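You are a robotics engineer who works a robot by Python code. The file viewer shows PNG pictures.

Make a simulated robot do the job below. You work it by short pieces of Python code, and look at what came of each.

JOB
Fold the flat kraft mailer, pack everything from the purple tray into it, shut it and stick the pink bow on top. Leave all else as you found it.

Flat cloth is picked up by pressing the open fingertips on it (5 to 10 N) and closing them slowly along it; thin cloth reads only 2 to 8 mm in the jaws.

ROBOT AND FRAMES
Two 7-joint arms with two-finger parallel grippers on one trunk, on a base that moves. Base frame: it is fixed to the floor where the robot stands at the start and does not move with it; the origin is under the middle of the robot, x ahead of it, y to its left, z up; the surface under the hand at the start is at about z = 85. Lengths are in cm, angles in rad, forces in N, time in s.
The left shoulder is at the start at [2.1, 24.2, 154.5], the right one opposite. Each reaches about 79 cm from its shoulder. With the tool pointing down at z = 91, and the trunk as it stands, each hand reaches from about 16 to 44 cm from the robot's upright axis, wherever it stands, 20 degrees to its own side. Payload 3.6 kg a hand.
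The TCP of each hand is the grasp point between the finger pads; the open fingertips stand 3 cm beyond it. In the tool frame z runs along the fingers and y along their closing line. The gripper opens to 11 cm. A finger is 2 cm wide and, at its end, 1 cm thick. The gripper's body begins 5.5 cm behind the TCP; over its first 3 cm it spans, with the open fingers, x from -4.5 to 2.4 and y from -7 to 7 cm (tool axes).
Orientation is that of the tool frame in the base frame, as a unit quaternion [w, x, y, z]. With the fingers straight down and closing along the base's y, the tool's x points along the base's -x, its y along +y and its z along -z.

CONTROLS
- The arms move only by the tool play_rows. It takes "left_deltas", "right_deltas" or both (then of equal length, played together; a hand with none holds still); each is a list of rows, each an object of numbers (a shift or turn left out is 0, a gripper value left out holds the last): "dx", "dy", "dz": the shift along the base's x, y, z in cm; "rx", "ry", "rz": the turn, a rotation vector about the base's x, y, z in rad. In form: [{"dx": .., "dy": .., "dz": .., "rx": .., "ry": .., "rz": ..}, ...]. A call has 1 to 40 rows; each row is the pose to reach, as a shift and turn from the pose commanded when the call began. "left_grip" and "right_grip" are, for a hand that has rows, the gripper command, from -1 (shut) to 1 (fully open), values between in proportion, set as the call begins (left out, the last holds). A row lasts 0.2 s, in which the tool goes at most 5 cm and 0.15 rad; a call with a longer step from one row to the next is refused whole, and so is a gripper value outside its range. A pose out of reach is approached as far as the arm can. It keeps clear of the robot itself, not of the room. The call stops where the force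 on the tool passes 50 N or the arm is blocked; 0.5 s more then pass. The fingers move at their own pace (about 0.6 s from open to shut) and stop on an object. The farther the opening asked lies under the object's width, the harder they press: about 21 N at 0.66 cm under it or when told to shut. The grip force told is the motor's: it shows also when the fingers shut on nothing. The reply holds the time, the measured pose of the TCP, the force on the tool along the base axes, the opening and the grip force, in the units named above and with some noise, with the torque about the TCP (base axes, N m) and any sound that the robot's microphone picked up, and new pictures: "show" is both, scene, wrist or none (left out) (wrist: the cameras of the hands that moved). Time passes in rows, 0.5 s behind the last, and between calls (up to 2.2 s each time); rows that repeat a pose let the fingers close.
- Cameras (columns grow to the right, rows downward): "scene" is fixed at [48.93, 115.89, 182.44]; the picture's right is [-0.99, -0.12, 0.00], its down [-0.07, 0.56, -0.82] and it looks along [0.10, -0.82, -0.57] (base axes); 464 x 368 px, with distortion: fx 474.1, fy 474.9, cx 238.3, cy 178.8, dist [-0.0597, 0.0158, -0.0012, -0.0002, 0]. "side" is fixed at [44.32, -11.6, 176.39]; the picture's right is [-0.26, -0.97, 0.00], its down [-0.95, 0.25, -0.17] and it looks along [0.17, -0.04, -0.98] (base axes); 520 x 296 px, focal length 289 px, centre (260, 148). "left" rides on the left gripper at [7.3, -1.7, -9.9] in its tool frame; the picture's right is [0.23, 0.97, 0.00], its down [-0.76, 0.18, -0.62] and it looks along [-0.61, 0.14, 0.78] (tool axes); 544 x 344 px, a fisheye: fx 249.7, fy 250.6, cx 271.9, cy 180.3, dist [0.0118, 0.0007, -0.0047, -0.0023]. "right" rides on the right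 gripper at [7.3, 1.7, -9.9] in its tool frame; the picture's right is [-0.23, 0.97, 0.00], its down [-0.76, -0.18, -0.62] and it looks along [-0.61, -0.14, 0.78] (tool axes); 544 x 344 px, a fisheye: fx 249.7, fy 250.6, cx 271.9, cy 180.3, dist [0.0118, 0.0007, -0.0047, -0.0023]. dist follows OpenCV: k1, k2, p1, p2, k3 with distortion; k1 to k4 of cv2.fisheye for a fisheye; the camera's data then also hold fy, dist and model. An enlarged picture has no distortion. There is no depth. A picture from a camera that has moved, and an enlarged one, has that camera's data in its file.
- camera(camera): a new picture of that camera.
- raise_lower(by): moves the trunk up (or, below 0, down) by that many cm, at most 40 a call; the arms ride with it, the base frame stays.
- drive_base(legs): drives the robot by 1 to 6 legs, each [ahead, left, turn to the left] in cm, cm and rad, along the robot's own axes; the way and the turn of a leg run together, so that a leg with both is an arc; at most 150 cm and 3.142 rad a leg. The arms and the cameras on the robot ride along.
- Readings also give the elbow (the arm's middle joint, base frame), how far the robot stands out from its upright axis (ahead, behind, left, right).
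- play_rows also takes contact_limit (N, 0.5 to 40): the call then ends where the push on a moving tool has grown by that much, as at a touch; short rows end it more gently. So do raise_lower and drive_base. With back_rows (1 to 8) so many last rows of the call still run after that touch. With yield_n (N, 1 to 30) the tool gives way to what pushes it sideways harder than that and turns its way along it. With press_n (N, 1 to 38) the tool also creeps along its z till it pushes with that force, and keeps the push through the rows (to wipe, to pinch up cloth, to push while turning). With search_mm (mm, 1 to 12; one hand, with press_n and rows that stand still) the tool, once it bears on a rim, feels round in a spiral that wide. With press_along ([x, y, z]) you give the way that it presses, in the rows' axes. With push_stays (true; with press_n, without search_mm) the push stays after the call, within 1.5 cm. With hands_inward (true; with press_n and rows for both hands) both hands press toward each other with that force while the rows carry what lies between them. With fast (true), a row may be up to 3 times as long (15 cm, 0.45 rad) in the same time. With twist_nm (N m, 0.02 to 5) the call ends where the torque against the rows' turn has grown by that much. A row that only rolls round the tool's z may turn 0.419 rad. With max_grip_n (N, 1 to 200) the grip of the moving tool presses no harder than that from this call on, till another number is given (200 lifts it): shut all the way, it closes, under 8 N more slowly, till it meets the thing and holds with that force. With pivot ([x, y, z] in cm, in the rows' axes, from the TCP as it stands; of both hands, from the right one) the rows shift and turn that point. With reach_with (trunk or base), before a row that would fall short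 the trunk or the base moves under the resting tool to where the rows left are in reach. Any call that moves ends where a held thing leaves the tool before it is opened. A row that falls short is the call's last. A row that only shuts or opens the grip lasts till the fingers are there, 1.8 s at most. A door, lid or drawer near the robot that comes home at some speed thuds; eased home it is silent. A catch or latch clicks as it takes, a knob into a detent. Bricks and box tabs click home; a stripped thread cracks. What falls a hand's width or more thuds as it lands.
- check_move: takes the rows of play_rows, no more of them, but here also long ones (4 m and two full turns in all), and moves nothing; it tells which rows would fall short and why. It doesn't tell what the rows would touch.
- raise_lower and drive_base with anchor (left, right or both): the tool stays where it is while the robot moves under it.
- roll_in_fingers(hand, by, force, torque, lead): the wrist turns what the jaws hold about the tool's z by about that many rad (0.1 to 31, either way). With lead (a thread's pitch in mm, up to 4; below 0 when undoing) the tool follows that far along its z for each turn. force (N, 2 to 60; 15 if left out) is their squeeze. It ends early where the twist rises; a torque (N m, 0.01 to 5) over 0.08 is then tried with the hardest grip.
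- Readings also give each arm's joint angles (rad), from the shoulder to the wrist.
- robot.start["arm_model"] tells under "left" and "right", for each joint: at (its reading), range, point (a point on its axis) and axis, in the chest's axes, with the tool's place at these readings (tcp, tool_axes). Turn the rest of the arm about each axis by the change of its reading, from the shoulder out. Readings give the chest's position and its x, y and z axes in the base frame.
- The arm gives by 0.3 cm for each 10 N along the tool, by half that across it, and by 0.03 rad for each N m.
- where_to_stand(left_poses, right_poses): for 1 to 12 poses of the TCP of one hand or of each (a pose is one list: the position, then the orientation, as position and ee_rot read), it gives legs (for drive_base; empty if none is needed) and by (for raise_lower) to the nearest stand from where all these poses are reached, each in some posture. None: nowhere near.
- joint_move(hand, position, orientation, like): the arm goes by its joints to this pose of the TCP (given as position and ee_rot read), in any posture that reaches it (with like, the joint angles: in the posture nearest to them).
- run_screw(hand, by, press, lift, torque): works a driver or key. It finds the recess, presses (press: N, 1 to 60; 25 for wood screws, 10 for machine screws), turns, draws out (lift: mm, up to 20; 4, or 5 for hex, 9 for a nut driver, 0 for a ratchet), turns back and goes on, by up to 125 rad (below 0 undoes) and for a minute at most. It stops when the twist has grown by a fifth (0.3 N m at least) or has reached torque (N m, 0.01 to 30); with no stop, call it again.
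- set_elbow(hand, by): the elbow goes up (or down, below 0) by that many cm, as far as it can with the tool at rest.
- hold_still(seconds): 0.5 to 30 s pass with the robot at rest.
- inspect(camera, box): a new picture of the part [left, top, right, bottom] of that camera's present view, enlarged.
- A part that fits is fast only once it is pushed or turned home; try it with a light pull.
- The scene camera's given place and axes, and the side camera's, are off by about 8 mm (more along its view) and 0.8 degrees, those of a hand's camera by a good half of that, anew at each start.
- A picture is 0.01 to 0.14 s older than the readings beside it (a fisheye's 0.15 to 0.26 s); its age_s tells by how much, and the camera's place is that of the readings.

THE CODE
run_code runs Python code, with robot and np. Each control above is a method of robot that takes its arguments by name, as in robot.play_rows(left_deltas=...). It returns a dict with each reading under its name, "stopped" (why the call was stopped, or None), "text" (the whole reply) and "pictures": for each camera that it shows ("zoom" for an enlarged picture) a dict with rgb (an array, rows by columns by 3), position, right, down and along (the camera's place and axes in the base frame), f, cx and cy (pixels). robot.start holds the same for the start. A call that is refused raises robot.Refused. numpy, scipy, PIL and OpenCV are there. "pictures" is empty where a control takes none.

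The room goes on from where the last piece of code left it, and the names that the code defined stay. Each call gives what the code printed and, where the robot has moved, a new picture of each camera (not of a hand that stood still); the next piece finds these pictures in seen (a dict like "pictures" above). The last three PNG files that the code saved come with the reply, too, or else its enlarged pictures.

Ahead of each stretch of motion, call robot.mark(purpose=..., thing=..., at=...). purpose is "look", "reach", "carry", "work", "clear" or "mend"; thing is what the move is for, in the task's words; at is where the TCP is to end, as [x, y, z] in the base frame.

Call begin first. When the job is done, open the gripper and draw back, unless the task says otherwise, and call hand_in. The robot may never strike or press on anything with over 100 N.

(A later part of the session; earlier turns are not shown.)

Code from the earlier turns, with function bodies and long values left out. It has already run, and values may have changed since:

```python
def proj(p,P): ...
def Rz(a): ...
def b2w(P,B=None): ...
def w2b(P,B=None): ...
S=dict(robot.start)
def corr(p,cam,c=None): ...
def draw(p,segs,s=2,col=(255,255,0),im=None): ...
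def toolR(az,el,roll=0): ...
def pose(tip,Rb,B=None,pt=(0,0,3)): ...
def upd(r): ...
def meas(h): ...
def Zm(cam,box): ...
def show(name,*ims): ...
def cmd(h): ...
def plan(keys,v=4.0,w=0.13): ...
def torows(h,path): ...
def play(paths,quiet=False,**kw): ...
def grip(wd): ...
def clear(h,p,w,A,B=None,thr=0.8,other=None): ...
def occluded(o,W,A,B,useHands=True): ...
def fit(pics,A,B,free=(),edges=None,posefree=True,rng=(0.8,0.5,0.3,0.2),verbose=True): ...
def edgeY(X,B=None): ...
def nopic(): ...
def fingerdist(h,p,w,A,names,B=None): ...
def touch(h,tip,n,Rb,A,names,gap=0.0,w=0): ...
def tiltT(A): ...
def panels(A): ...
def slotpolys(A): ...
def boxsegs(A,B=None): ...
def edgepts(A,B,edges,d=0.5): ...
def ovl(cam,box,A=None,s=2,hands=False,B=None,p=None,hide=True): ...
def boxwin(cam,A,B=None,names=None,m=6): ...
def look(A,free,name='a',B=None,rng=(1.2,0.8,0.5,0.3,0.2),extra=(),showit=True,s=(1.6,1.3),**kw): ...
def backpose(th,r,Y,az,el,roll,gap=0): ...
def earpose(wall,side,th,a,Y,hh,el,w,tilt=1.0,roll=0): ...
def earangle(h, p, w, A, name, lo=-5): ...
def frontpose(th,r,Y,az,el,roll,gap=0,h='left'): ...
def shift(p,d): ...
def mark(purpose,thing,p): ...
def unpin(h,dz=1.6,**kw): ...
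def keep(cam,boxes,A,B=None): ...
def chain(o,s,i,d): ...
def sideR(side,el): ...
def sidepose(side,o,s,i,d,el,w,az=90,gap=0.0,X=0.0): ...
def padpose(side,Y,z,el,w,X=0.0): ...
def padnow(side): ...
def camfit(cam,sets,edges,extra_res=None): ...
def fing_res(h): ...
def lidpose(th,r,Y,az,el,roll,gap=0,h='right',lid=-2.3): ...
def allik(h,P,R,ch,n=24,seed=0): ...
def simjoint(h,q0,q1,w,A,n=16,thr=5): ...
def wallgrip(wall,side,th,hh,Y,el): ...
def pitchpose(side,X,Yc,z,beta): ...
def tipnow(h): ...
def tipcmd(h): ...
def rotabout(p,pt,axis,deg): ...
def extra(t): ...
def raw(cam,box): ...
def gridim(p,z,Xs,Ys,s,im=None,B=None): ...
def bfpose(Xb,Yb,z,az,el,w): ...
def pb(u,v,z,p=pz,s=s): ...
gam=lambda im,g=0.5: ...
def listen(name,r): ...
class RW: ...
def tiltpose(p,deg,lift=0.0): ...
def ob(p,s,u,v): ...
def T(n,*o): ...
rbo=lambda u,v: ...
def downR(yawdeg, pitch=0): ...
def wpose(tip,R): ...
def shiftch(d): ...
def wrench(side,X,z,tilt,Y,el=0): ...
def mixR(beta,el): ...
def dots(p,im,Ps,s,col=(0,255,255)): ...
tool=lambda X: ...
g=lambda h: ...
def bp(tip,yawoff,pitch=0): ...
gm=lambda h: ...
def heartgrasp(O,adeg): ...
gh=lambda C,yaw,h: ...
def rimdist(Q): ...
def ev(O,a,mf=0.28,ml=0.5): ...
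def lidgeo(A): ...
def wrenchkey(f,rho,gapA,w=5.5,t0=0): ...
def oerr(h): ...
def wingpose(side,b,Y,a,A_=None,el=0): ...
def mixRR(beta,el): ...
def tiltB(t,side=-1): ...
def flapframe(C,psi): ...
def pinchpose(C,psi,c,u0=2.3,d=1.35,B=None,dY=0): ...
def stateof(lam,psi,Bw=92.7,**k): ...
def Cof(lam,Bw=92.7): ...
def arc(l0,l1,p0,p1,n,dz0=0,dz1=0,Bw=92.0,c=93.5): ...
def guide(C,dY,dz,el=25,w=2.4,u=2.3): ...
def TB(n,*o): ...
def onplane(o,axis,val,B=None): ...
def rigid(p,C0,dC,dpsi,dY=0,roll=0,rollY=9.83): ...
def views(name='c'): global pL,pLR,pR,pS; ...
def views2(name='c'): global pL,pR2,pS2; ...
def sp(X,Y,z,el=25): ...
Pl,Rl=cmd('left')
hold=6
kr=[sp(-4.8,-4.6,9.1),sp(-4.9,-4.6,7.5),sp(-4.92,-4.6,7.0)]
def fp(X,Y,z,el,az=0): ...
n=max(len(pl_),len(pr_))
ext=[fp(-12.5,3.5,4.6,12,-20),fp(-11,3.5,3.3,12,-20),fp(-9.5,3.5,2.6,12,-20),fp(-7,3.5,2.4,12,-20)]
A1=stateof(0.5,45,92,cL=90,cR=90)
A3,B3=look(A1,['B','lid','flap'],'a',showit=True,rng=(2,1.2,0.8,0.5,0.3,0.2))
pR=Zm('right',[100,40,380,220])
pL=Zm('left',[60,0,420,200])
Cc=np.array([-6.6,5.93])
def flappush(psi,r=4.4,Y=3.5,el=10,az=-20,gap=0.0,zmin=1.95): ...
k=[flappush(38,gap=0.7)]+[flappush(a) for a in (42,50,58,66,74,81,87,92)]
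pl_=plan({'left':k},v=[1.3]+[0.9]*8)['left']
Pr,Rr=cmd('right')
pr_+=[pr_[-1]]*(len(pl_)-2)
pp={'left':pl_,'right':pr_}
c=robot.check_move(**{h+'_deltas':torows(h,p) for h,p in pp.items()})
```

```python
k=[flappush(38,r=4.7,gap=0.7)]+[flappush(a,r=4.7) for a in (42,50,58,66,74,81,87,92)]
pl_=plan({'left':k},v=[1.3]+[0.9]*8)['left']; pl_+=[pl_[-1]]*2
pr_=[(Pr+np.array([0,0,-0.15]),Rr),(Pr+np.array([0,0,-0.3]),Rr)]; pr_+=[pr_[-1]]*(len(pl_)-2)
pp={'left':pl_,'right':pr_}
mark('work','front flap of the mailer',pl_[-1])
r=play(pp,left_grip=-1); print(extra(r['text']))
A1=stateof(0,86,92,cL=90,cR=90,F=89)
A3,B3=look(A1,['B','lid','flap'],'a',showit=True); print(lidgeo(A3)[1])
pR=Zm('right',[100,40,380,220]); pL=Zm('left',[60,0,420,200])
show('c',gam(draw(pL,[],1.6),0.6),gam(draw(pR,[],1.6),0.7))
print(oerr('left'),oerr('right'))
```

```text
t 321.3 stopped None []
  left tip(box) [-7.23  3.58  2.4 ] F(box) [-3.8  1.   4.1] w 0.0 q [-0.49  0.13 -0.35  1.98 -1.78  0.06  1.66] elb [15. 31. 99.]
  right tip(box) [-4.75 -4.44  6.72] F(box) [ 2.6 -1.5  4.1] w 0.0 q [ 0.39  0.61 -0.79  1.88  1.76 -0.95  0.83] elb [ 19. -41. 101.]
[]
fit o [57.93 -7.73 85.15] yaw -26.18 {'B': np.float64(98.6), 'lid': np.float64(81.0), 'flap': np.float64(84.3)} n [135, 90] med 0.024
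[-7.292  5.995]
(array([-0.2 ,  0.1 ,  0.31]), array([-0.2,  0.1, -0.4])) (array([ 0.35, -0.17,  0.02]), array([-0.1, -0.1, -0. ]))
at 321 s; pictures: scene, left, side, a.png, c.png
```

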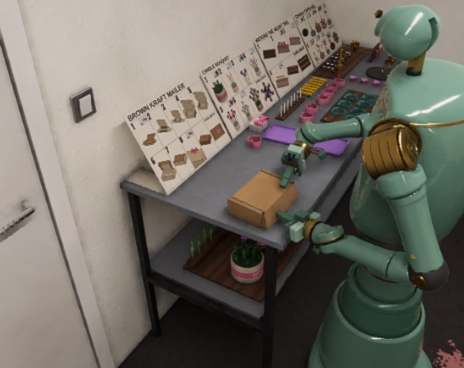

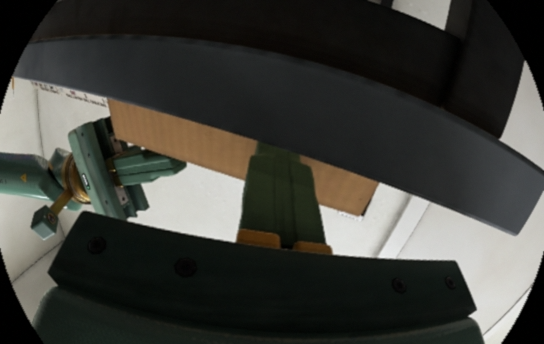

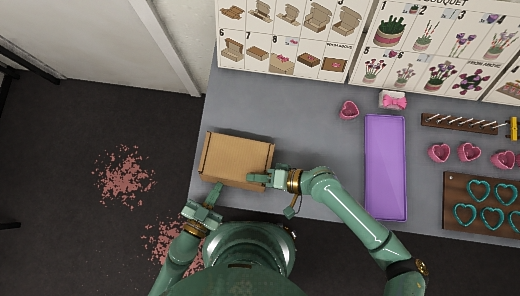

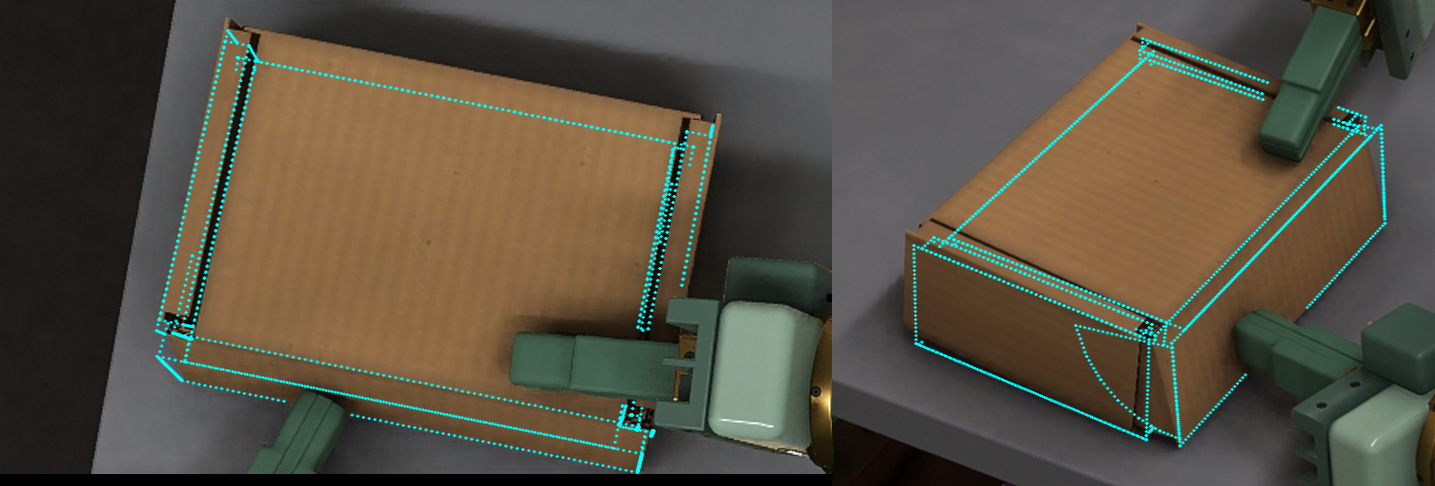

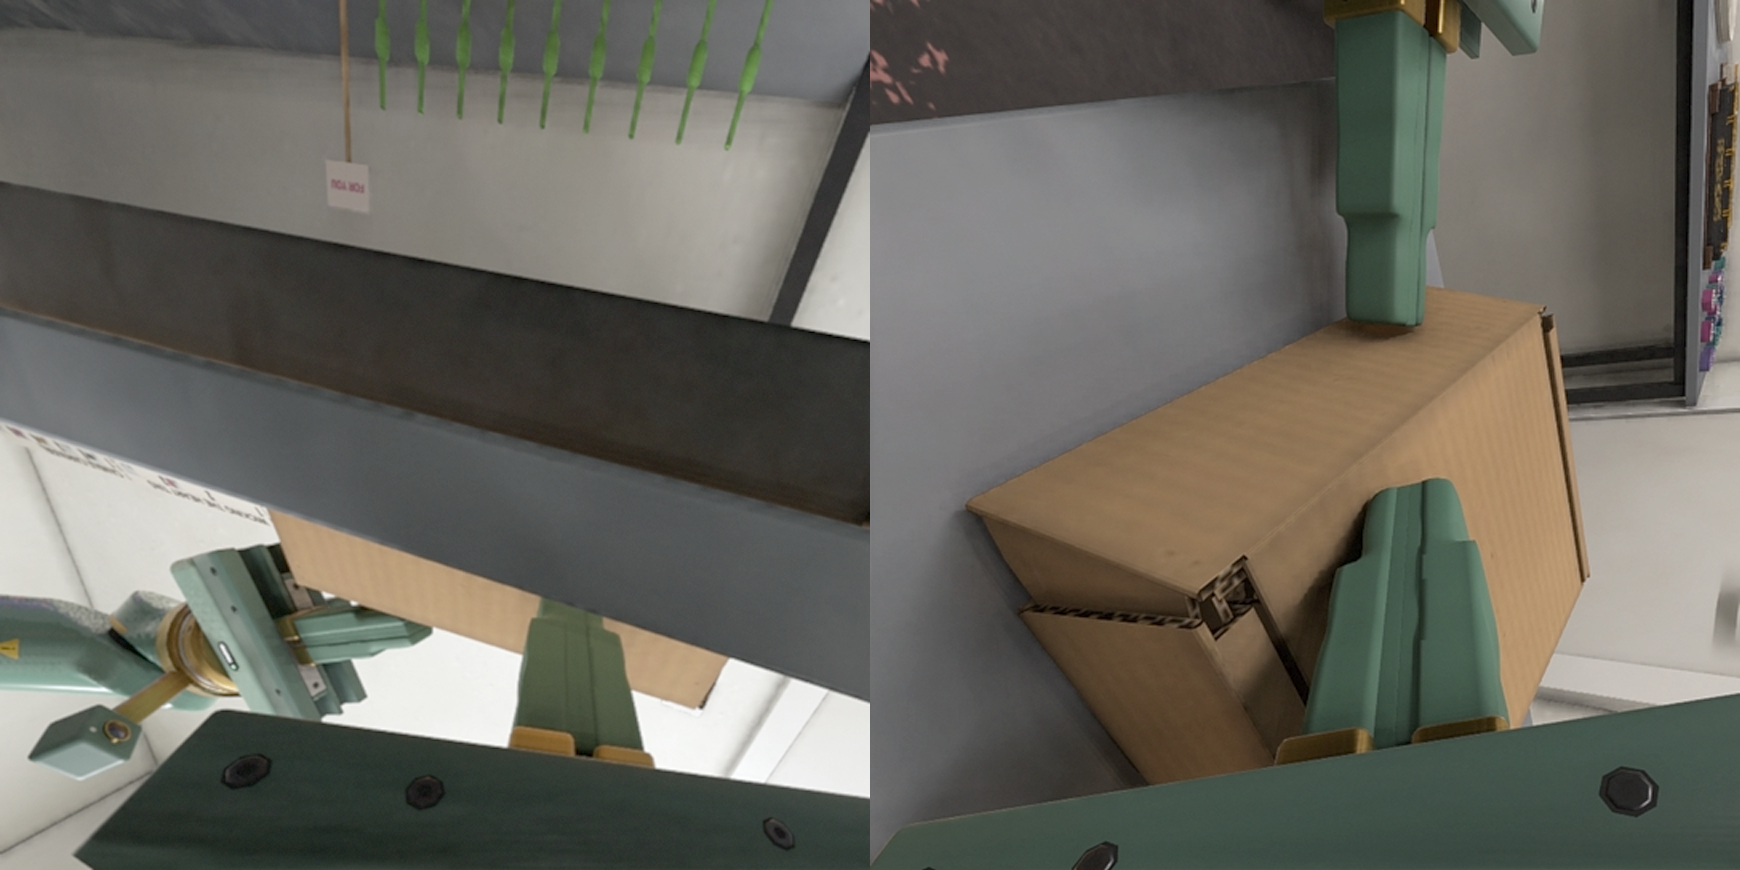

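```python
Bi={'o':B3['o']+Rz(B3['yaw'])@np.array([0.65,0,0]),'yaw':B3['yaw']}
A1=stateof(0,74,90,cL=90,cR=90,F=89)
pR=Zm('right',[100,40,380,220])
A3,B3=look(A1,['B','lid','flap'],'a',B=Bi,showit=True,rng=(0.6,0.4,0.3,0.2),extra=[pR]); print(lidgeo(A3)[1])
show('c',gam(ovl(0,0,A3,1.8,p=pR,B=B3),0.7))
for h in ('left','right'):
    P,R=meas(h); print(h,w2b(P+3*R[:,2],B3).round(2),(Rz(B3['yaw']).T@R).round(2), S.get(h+'_mean force'))
print(r['text'])
```

```text
fit o [58.6  -8.12 85.15] yaw -26.13 {'B': np.float64(91.5), 'lid': np.float64(89.9), 'flap': np.float64(67.0)} n [86, 70, 58] med 0.028
[-6.576  5.633]
left [-8.41  3.51  2.4 ] [[-0.17  0.27  0.95]
 [ 0.04  0.96 -0.26]
 [-0.98 -0.   -0.17]] [-3.01, 3.57, 3.13]
right [-5.26 -4.27  6.72] [[-1.   -0.03 -0.06]
 [-0.07  0.42  0.9 ]
 [-0.    0.91 -0.42]] [0.52, -2.57, 3.77]
time_s: 321.3
left_position: [50.38, 0.7, 88.07]
left_ee_rot: [0.6, 0.271, 0.716, -0.23]
left_contact_force: [-3.2, 2.3, 4.1]
left_mean force: [-3.01, 3.57, 3.13]
left_torque: [-0.02, -0.05, 0.05]
left_grip_width: 0.0
left_finger_force: 14.6
left_joint angles: [-0.487, 0.127, -0.353, 1.981, -1.775, 0.056, 1.655]
left_elbow: [14.56, 31.02, 98.71]
right_position: [50.96, -12.15, 93.14]
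right_ee_rot: [0.104, 0.162, 0.828, 0.526]
right_contact_force: [1.9, -2.3, 4.1]
right_mean force: [0.52, -2.57, 3.77]
right_torque: [0.01, -0.1, -0.07]
right_grip_width: 0.0
right_finger_force: 16.8
right_joint angles: [0.389, 0.613, -0.791, 1.885, 1.759, -0.951, 0.831]
right_elbow: [18.51, -40.84, 101.33]
left joints allow a turn about the tool's z of: [5.76, -0.698]
right joints allow a turn about the tool's z of: [3.142, -3.84]
trunk travel left (down, up): [-37.9, 38.4]
robot x, y, heading: [15.87, 1.97, -0.296]
stands out: [41.6, 31.7, 33.1, 48.1]
chest position: [18.9, 1.16, 126.65]
chest axes: [[0.9528, -0.2914, -0.0852], [0.2925, 0.9563, 0.0001], [0.0815, -0.025, 0.9964]]
at 321 s; pictures: a.png, c.png
```

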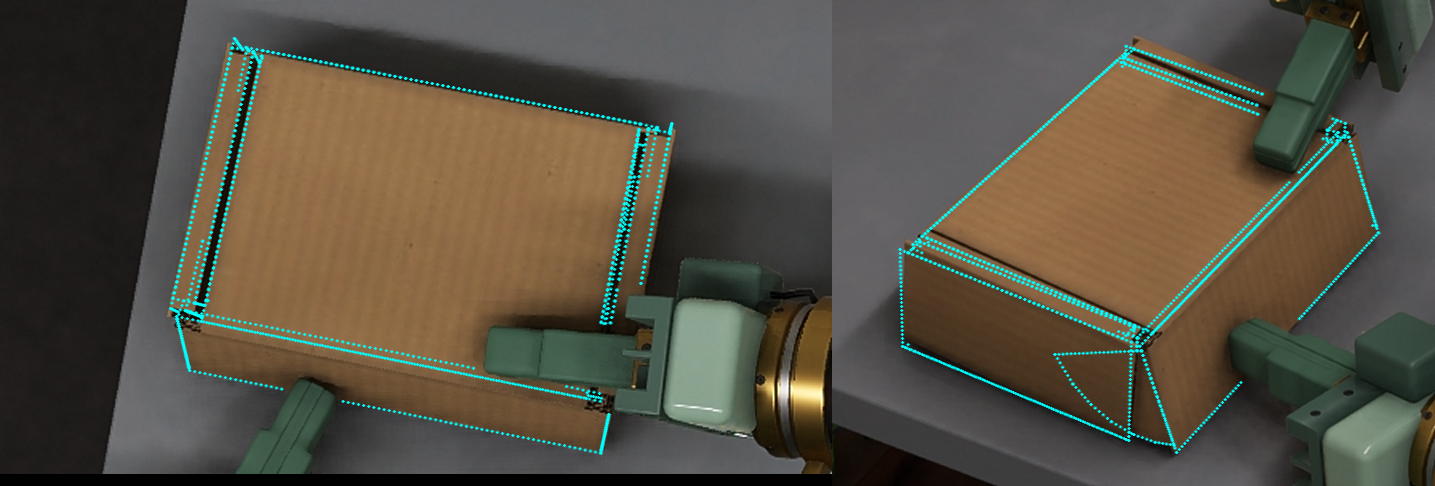

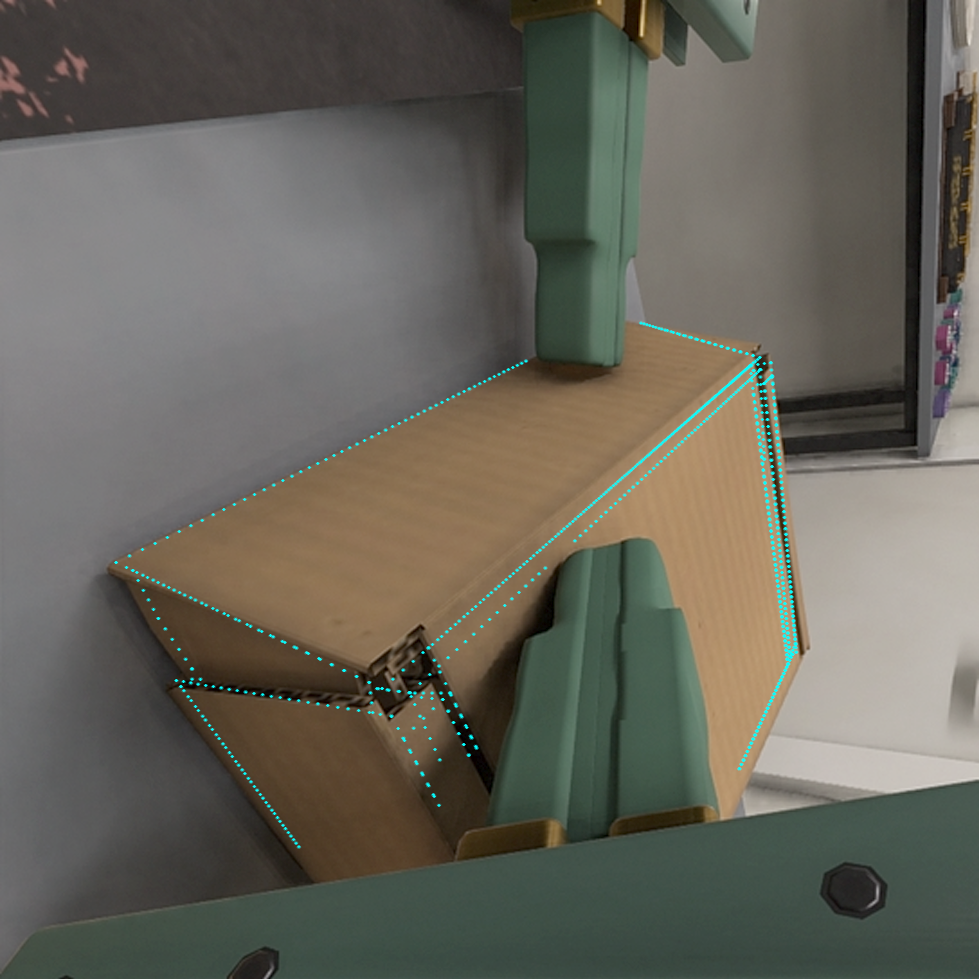

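```python
BOX=B3; A=dict(A3)
Cc=np.array([-6.75,5.95])
k=[flappush(a,r=4.7,az=-15) for a in (60,50,41)]+[flappush(40,r=4.7,az=-18,gap=0.6,Y=2.8),flappush(40,r=4.7,az=-24,gap=0.5,Y=1.2)]
pl_=plan({'left':k},v=0.9,w=0.06)['left']
kr=[sp(-5.2,-4.3,7.3),sp(-4.6,-4.0,8.3,26),sp(-1.6,-1.7,8.3,31),sp(-0.8,-1.0,7.7,32),sp(-0.8,-1.0,7.3,32)]
pr_=[cmd('right')]*2+plan({'right':kr},v=[0.4,1,1.6,1,0.4])['right']
n=max(len(pl_),len(pr_)); pl_+= [pl_[-1]]*(n-len(pl_)); pr_+=[pr_[-1]]*(n-len(pr_))
for i in range(n): print(w2b(pl_[i][0]+3*pl_[i][1][:,2]).round(2),w2b(pr_[i][0]+3*pr_[i][1][:,2]).round(2),clear('right',pr_[i],0,stateof(3,45,92),thr=1.3,other=('left',pl_[i],0)))
ext=[flappush(a,r=4.7,az=-24,Y=1.2) for a in (55,70,85,95)]; extr=[sp(-0.8,-1,6.4,32)]*4
print(clear('left',ext[-1],0,stateof(0,92,92),thr=1.5),'|',clear('right',extr[-1],0,stateof(0,92,92),thr=1.5))
c=robot.check_move(left_deltas=torows('left',pl_+ext),right_deltas=torows('right',pr_+extr)); print(n,c['text'])
```

```text
[-8.72  3.47  2.46] [-5.63 -4.13  6.7 ] tip/lid -0.62 fin/lid -0.36 tip/flap -0.12 fin/flap -0.08 tip/F -0.02 fin/F 0.36 fin/wR 0.43 fin/cR 1.07 fin/sR 1.16 fin/iR 1.16
[-9.24  3.5   2.82] [-5.63 -4.13  6.7 ] tip/lid -0.62 fin/lid -0.36 tip/flap -0.12 fin/flap -0.08 tip/F -0.02 fin/F 0.36 fin/wR 0.43 fin/cR 1.07 fin/sR 1.16 fin/iR 1.16
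[-9.9   3.5   3.31] [-5.42 -4.21  7.  ] tip/lid -0.49 fin/lid -0.14 fin/flap 0.06 tip/flap 0.08 tip/F 0.22 fin/F 0.64 fin/wR 0.66
[-10.41   3.5    3.85] [-5.2 -4.3  7.3] tip/lid -0.26 fin/lid 0.11 fin/flap 0.24 tip/flap 0.29 tip/F 0.51 fin/wR 0.90 fin/F 0.94
[-10.89   2.8    4.37] [-4.9  -4.15  7.8 ] tip/lid 0.18 fin/lid 0.62 tip/flap 0.64 fin/flap 0.82 tip/F 1.07
[-10.9    2.     4.33] [-4.6 -4.   8.3] tip/lid 0.71 tip/flap 1.14 fin/lid 1.16
[-10.92   1.2    4.29] [-3.6  -3.23  8.3 ] tip/lid 0.76 fin/lid 1.29
[-10.92   1.2    4.29] [-2.6  -2.47  8.3 ] tip/lid 0.83
[-10.92   1.2    4.29] [-1.6 -1.7  8.3] tip/lid 0.90
[-10.92   1.2    4.29] [-1.2  -1.35  8.  ] tip/lid 0.62 fin/lid 1.28
[-10.92   1.2    4.29] [-0.8 -1.   7.7] tip/lid 0.34 fin/lid 1.03
[-10.92   1.2    4.29] [-0.8 -1.   7.3] tip/lid -0.04 fin/lid 0.63
tip/flap -0.06 tip/F 0.22 tip/base 1.04 tip/TABLE 1.11 body/TABLE 1.21 fin/TABLE 1.38 | tip/lid -0.37 fin/lid 0.15 body/oR 0.84 body/sR 0.84 body/cR 1.28
12 every row is in reach
at 321 s; pictures: scene, side
```

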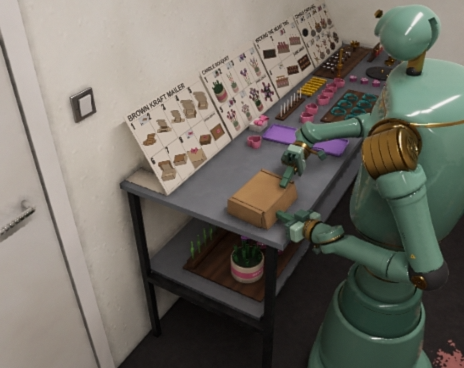

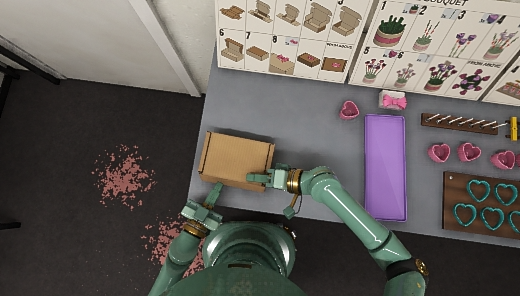

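```python
kr=[sp(-5.2,-4.3,7.3),sp(-4.6,-4.0,8.3,26),sp(-1.6,-1.7,8.3,32),sp(-0.8,-1.0,7.7,34),sp(-0.8,-1.0,7.1,34)]
pr_=[cmd('right')]*2+plan({'right':kr},v=[0.4,1,1.6,1,0.35])['right']
pl_=plan({'left':k},v=0.9,w=0.06)['left']
n=max(len(pl_),len(pr_)); pl_+= [pl_[-1]]*(n-len(pl_)); pr_+=[pr_[-1]]*(n-len(pr_))
extr=[sp(-0.8,-1,6.0,34)]*4
c=robot.check_move(left_deltas=torows('left',pl_+ext),right_deltas=torows('right',pr_+extr)); print(n,c['text'])
if 'every row is in reach' in c['text']:
    mark('mend','mailer lid (hold it in line with the push)',pr_[-1])
    r=play({'left':pl_,'right':pr_}); print(extra(r['text']))
    A1=stateof(1,48,91.5,cL=90,cR=90,F=86)
    pR=Zm('right',[60,20,380,220])
    A3,B3=look(A1,['B','lid','flap'],'a',showit=True,rng=(1.2,0.8,0.5,0.3,0.2)); print(lidgeo(A3)[1])
    show('c',gam(ovl(0,0,A3,1.8,p=pR,B=B3),0.7))
```

```text
13 every row is in reach
t 324.2 stopped None []
  left tip(box) [-10.9    1.09   4.36] F(box) [-0.2  0.6  0. ] w 0.0 q [-0.57  0.11 -0.31  2.09 -1.95  0.3   1.66] elb [ 13.  31. 100.]
  right tip(box) [-0.66 -1.13  6.99] F(box) [ 0.   0.2 -0.5] w 0.0 q [ 0.58  0.5  -0.87  1.8   1.55 -1.07  1.17] elb [ 24. -40. 102.]
[]
fit o [58.32 -7.9  85.15] yaw -27.24 {'B': np.float64(101.1), 'lid': np.float64(77.9), 'flap': np.float64(81.4)} n [119, 79] med 0.027
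[-7.54   6.079]
at 324 s; pictures: scene, right, left, side, a.png, c.png
```

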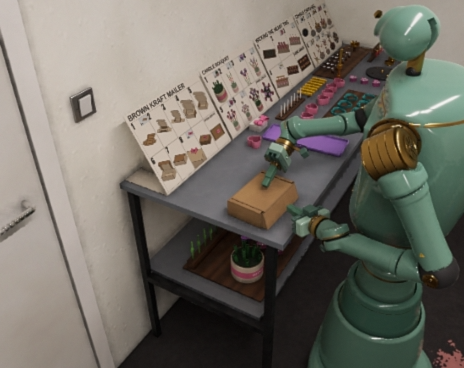

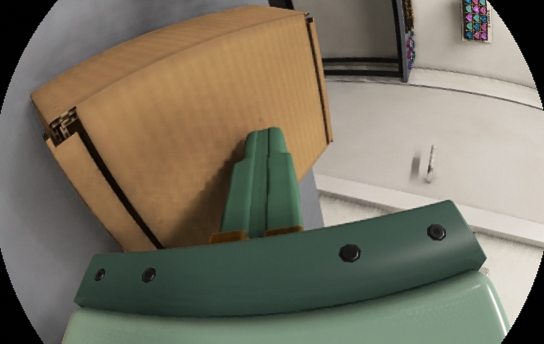

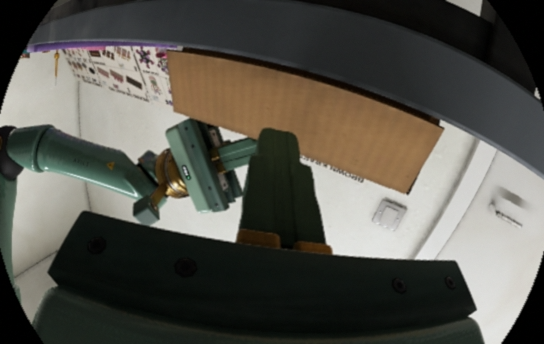

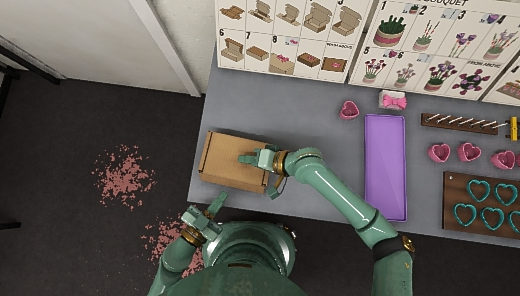

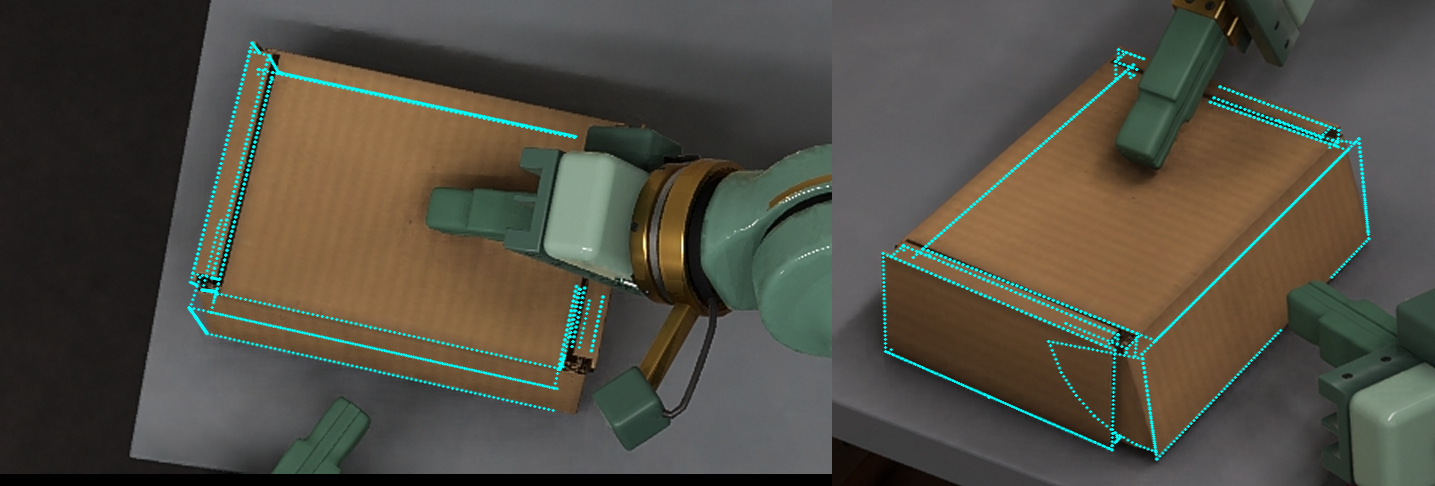

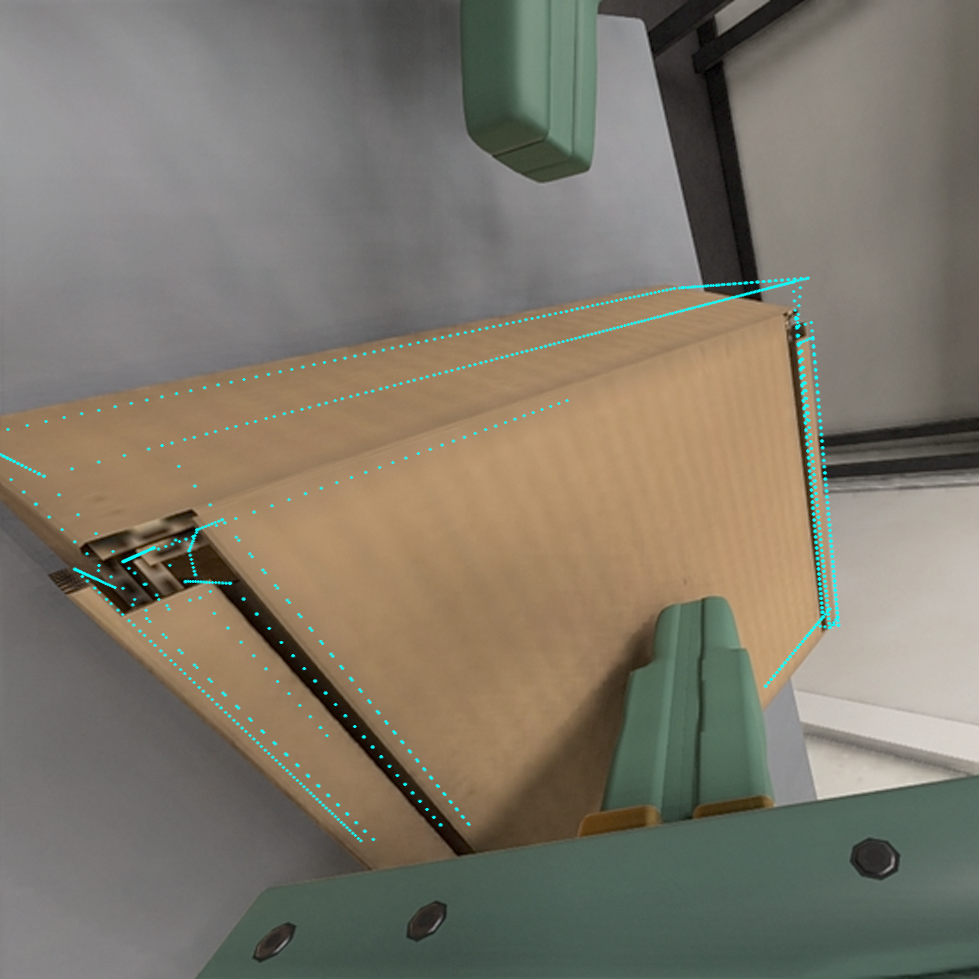

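```python
A1=stateof(-0.4,70,91.5,cL=90,cR=90,F=87)
Bi={'o':B3['o']+Rz(B3['yaw'])@np.array([0.1,-0.1,0]),'yaw':B3['yaw']}
pL=Zm('left',[140,20,470,220])
A3,B3=look(A1,['flap'],'a',B=Bi,showit=True,rng=(0.5,0.4,0.3,0.2),extra=[pR,pL]); print(lidgeo(A3)[1])
show('c',gam(ovl(0,0,A3,1.6,p=pR,B=B3),0.7),gam(ovl(0,0,A3,1.6,p=pL,B=B3),0.7))
for h in ('left','right'):
    P,R=meas(h); print(h,w2b(P+3*R[:,2],B3).round(2))
```

```text
fit o [58.2  -7.95 85.15] yaw -27.23 {'flap': np.float64(70.5)} n [110, 109, 83, 67] med 0.037
[-6.577  5.865]
left [-10.5    0.91   4.36]
right [-0.22 -1.11  6.99]
at 324 s; pictures: a.png, c.png
```

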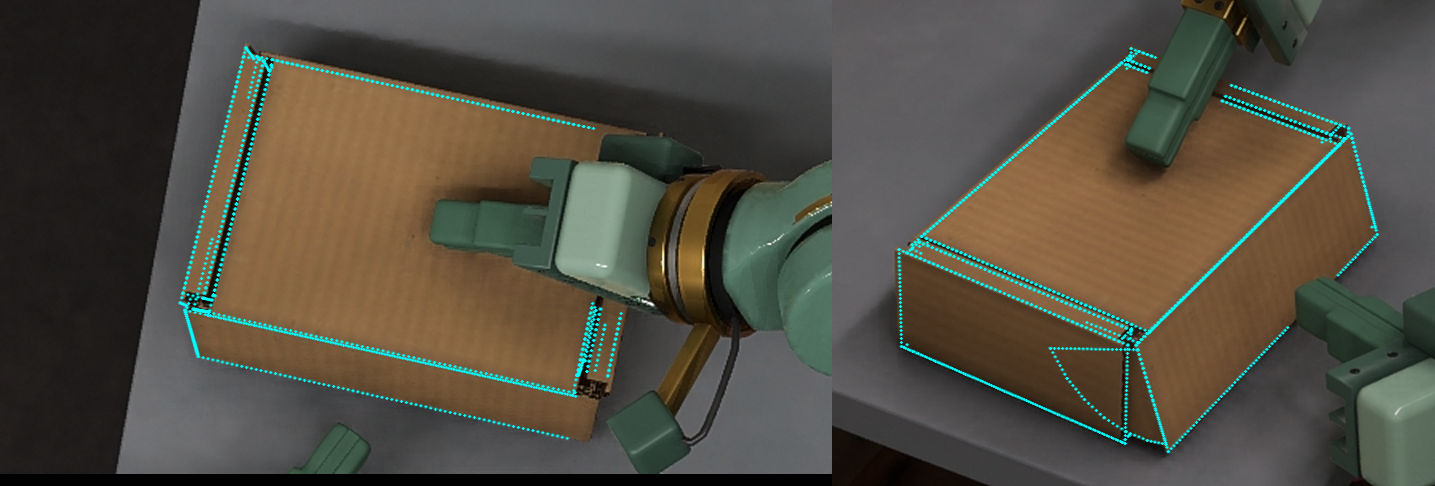

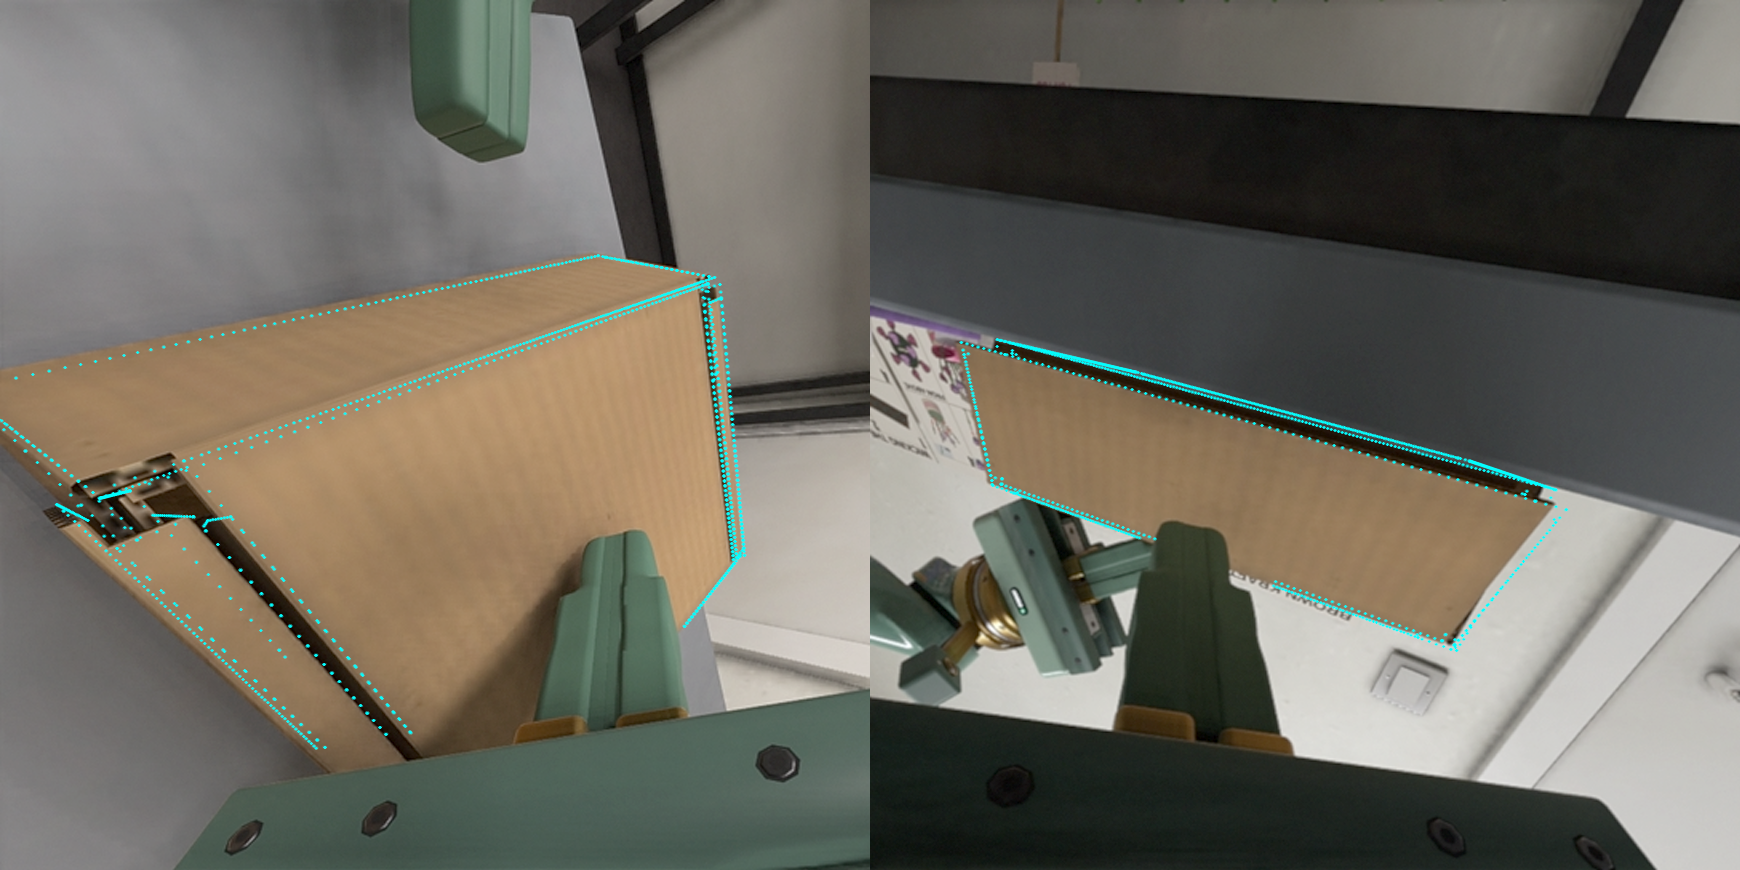

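```python
BOX=B3; A=dict(A3)
Cc=np.array([-6.55,5.9])
kw=dict(r=4.6,az=-23,Y=0.7)
k=[flappush(70,gap=0.35,**kw)]+[flappush(a,**kw) for a in (73,79,85,89,93)]
pl_=plan({'left':k},v=[0.8]+[0.6]*5)['left']; pl_+=[pl_[-1]]*3
Pr,Rr=cmd('right'); pr_=[(Pr+np.array([0,0,-d]),Rr) for d in (0.35,0.6,0.8)]; pr_+=[pr_[-1]]*(len(pl_)-3)
for p in pl_: print(w2b(p[0]+3*p[1][:,2]).round(2),clear('left',p,0,stateof(0,92,92),thr=1.3,other=('right',pr_[-1],0)))
pp={'left':pl_,'right':pr_}
c=robot.check_move(**{h+'_deltas':torows(h,p) for h,p in pp.items()}); print(c['text'])
if 'every row is in reach' in c['text']:
    mark('work','front flap of the mailer',pl_[-1])
    r=play(pp); print(extra(r['text']))
    for h in ('left','right'): print(h,np.array(S[h+'_mean force'])@Rz(BOX['yaw']),oerr(h))
    A1=stateof(-0.4,86,91,cL=90,cR=90,F=89)
    pR=Zm('right',[20,10,380,220]); pL=Zm('left',[140,20,470,220])
    A3,B3=look(A1,['flap'],'a',showit=True,rng=(0.6,0.4,0.3,0.2),extra=[pR]); print(lidgeo(A3)[1])
    show('c',gam(draw(pR,[],1.8),0.7))
```

```text
[-10.06   0.94   3.87] 
[-9.62  0.86  3.46] 
[-9.17  0.78  3.04] 
[-8.72  0.7   2.62] 
[-8.17  0.7   2.42] tip/flap 0.97 tip/F 1.18
[-7.7   0.7   2.29] tip/flap 0.50 tip/F 0.74
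[-7.36  0.7   2.22] tip/flap 0.17 tip/F 0.39 tip/TABLE 1.23
[-7.16  0.7   2.19] tip/flap 0.01 tip/F 0.19 tip/base 1.18 tip/TABLE 1.20 body/TABLE 1.30
[-6.97  0.7   2.16] tip/flap -0.17 tip/F -0.00 tip/base 1.05 tip/TABLE 1.17 body/TABLE 1.27
[-6.97  0.7   2.16] tip/flap -0.17 tip/F -0.00 tip/base 1.05 tip/TABLE 1.17 body/TABLE 1.27
[-6.97  0.7   2.16] tip/flap -0.17 tip/F -0.00 tip/base 1.05 tip/TABLE 1.17 body/TABLE 1.27
[-6.97  0.7   2.16] tip/flap -0.17 tip/F -0.00 tip/base 1.05 tip/TABLE 1.17 body/TABLE 1.27
every row is in reach
t 326.7 stopped None []
  left tip(box) [-7.48  0.68  2.24] F(box) [-6.9  1.3  2.9] w 0.0 q [-0.44  0.1  -0.33  1.96 -1.91  0.28  1.66] elb [16. 30. 98.]
  right tip(box) [-0.07 -1.06  6.51] F(box) [2.6 0.2 6.5] w 0.0 q [ 0.57  0.49 -0.86  1.78  1.55 -1.05  1.13] elb [ 24. -39. 102.]
[]
left [-6.481  0.837  3.31 ] (array([-0.5 , -0.01,  0.09]), array([-0.1,  0.3, -0.3]))
right [ 2.767 -0.612  6.8  ] (array([ 0.29, -0.08,  0.2 ]), array([ 0.2, -0. , -0.1]))
fit o [58.15 -7.92 85.15] yaw -27.69 {'flap': np.float64(82.1)} n [104, 92, 107] med 0.043
[-6.526  5.866]
at 327 s; pictures: scene, right, left, side, a.png, c.png
```

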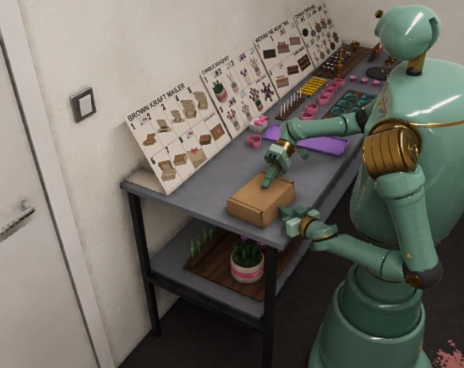

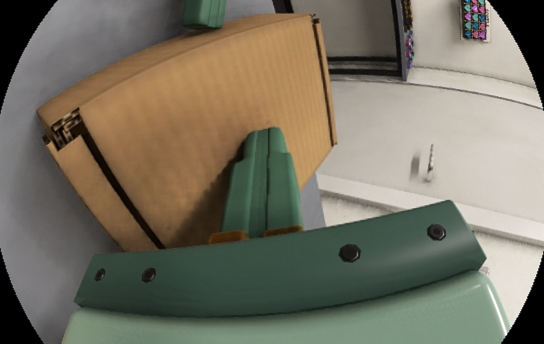

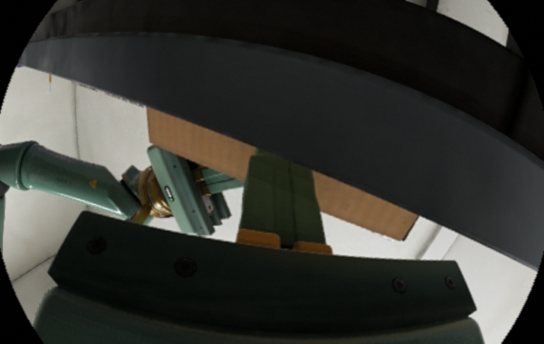

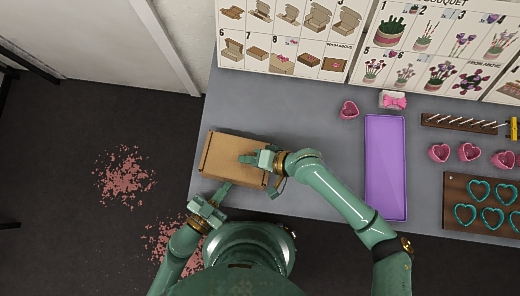

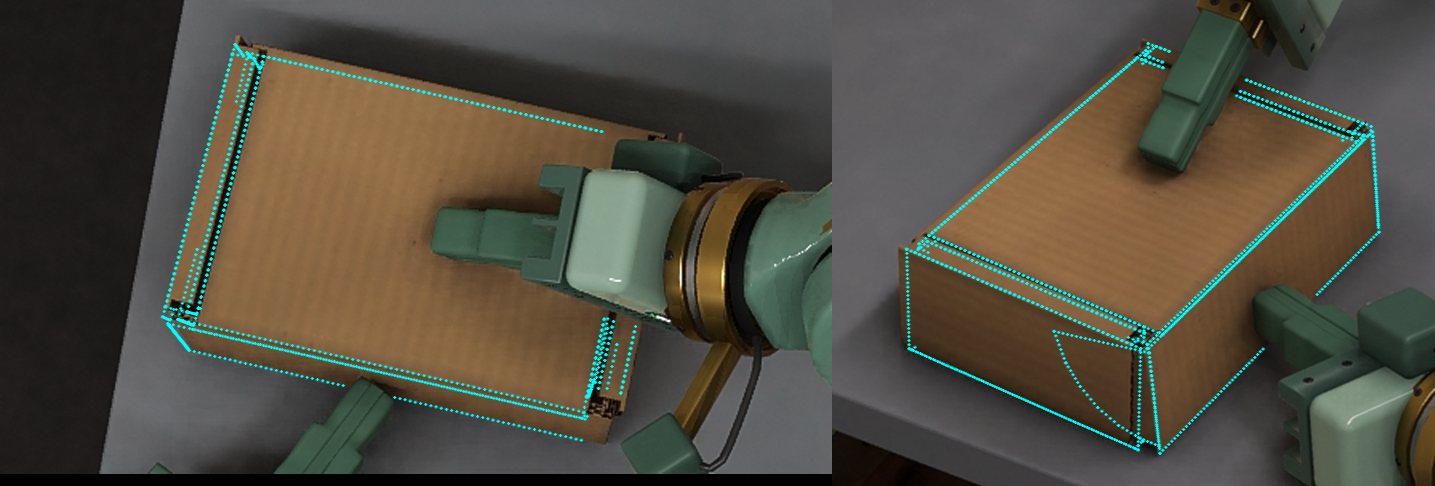

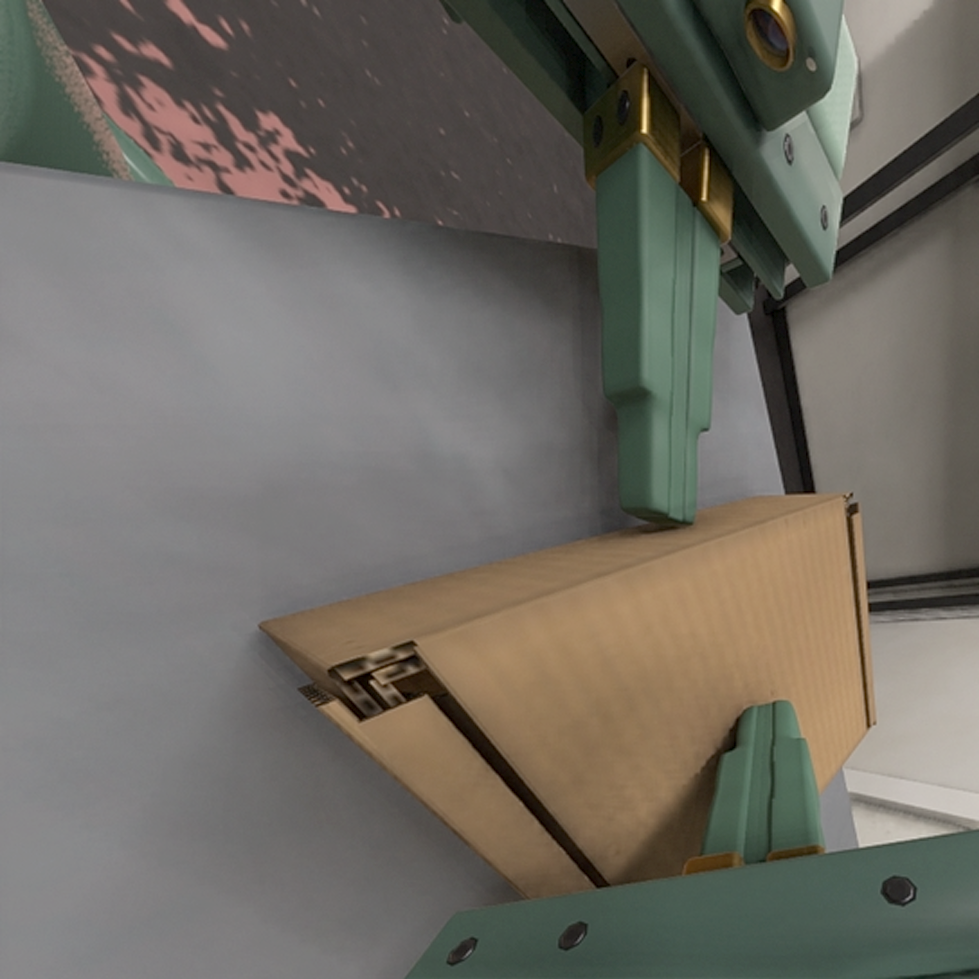

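```python
Pl,Rl=cmd('left'); Pr,Rr=cmd('right'); Rw=Rz(BOX['yaw'])
pl_=[(Pl+Rw@np.array([d,0,0.12*d]),Rl) for d in (0.1,0.35,0.6,0.85,1.1,1.3,1.3,1.3,1.3)]
pr_=[(Pr+Rw@np.array([-0.1*t,0,-0.35*t]),Rr) for t in (0.6,1,1,1,1,1,1,1,1)]
mark('work','front flap of the mailer',pl_[-1])
r=play({'left':pl_,'right':pr_}); print(extra(r['text']))
for h in ('left','right'): print(h,np.array(S[h+'_mean force'])@Rz(BOX['yaw']),oerr(h))
A1=stateof(-0.4,89,90.5,cL=90,cR=90,F=89.5)
pR=Zm('right',[20,10,380,220])
Bi={'o':B3['o']+Rz(B3['yaw'])@np.array([0.4,-0.1,0]),'yaw':B3['yaw']}
A3,B3=look(A1,['flap'],'a',B=Bi,showit=True,rng=(0.5,0.4,0.3,0.2)); print(lidgeo(A3)[1])
c=proj(corr(robot.start['pictures']['scene'],'scene'),b2w(np.array([[-6.3,10,3.]]),B3))[0]
pc=Zm('scene',[c[0]-22,c[1]-22,c[0]+22,c[1]+22])
show('c',gam(draw(pR,[],1.6),0.7),gam(draw(pc,[],2),0.6))
```

```text
t 328.6 stopped None []
  left tip(box) [-6.27  0.85  2.2 ] F(box) [-10.9   2.2  -1.3] w 0.0 q [-0.41  0.07 -0.3   1.95 -1.98  0.32  1.7 ] elb [16. 29. 98.]
  right tip(box) [ 0.13 -0.99  6.51] F(box) [ 7.8 -1.5 11.5] w 0.0 q [ 0.56  0.49 -0.86  1.78  1.54 -1.04  1.13] elb [ 24. -39. 102.]
[]
left [-11.903   2.456  -0.6  ] (array([-0.6 ,  0.16, -0.09]), array([-0.1,  0.5, -0.3]))
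right [ 8.655 -1.957 11.24 ] (array([ 0.55, -0.02,  0.53]), array([ 0.5, -0.6, -0.4]))
fit o [58.4  -8.21 85.15] yaw -29.76 {'flap': np.float64(92.6)} n [73, 106] med 0.033
[-6.475  5.867]
at 329 s; pictures: scene, left, side, a.png, c.png
```

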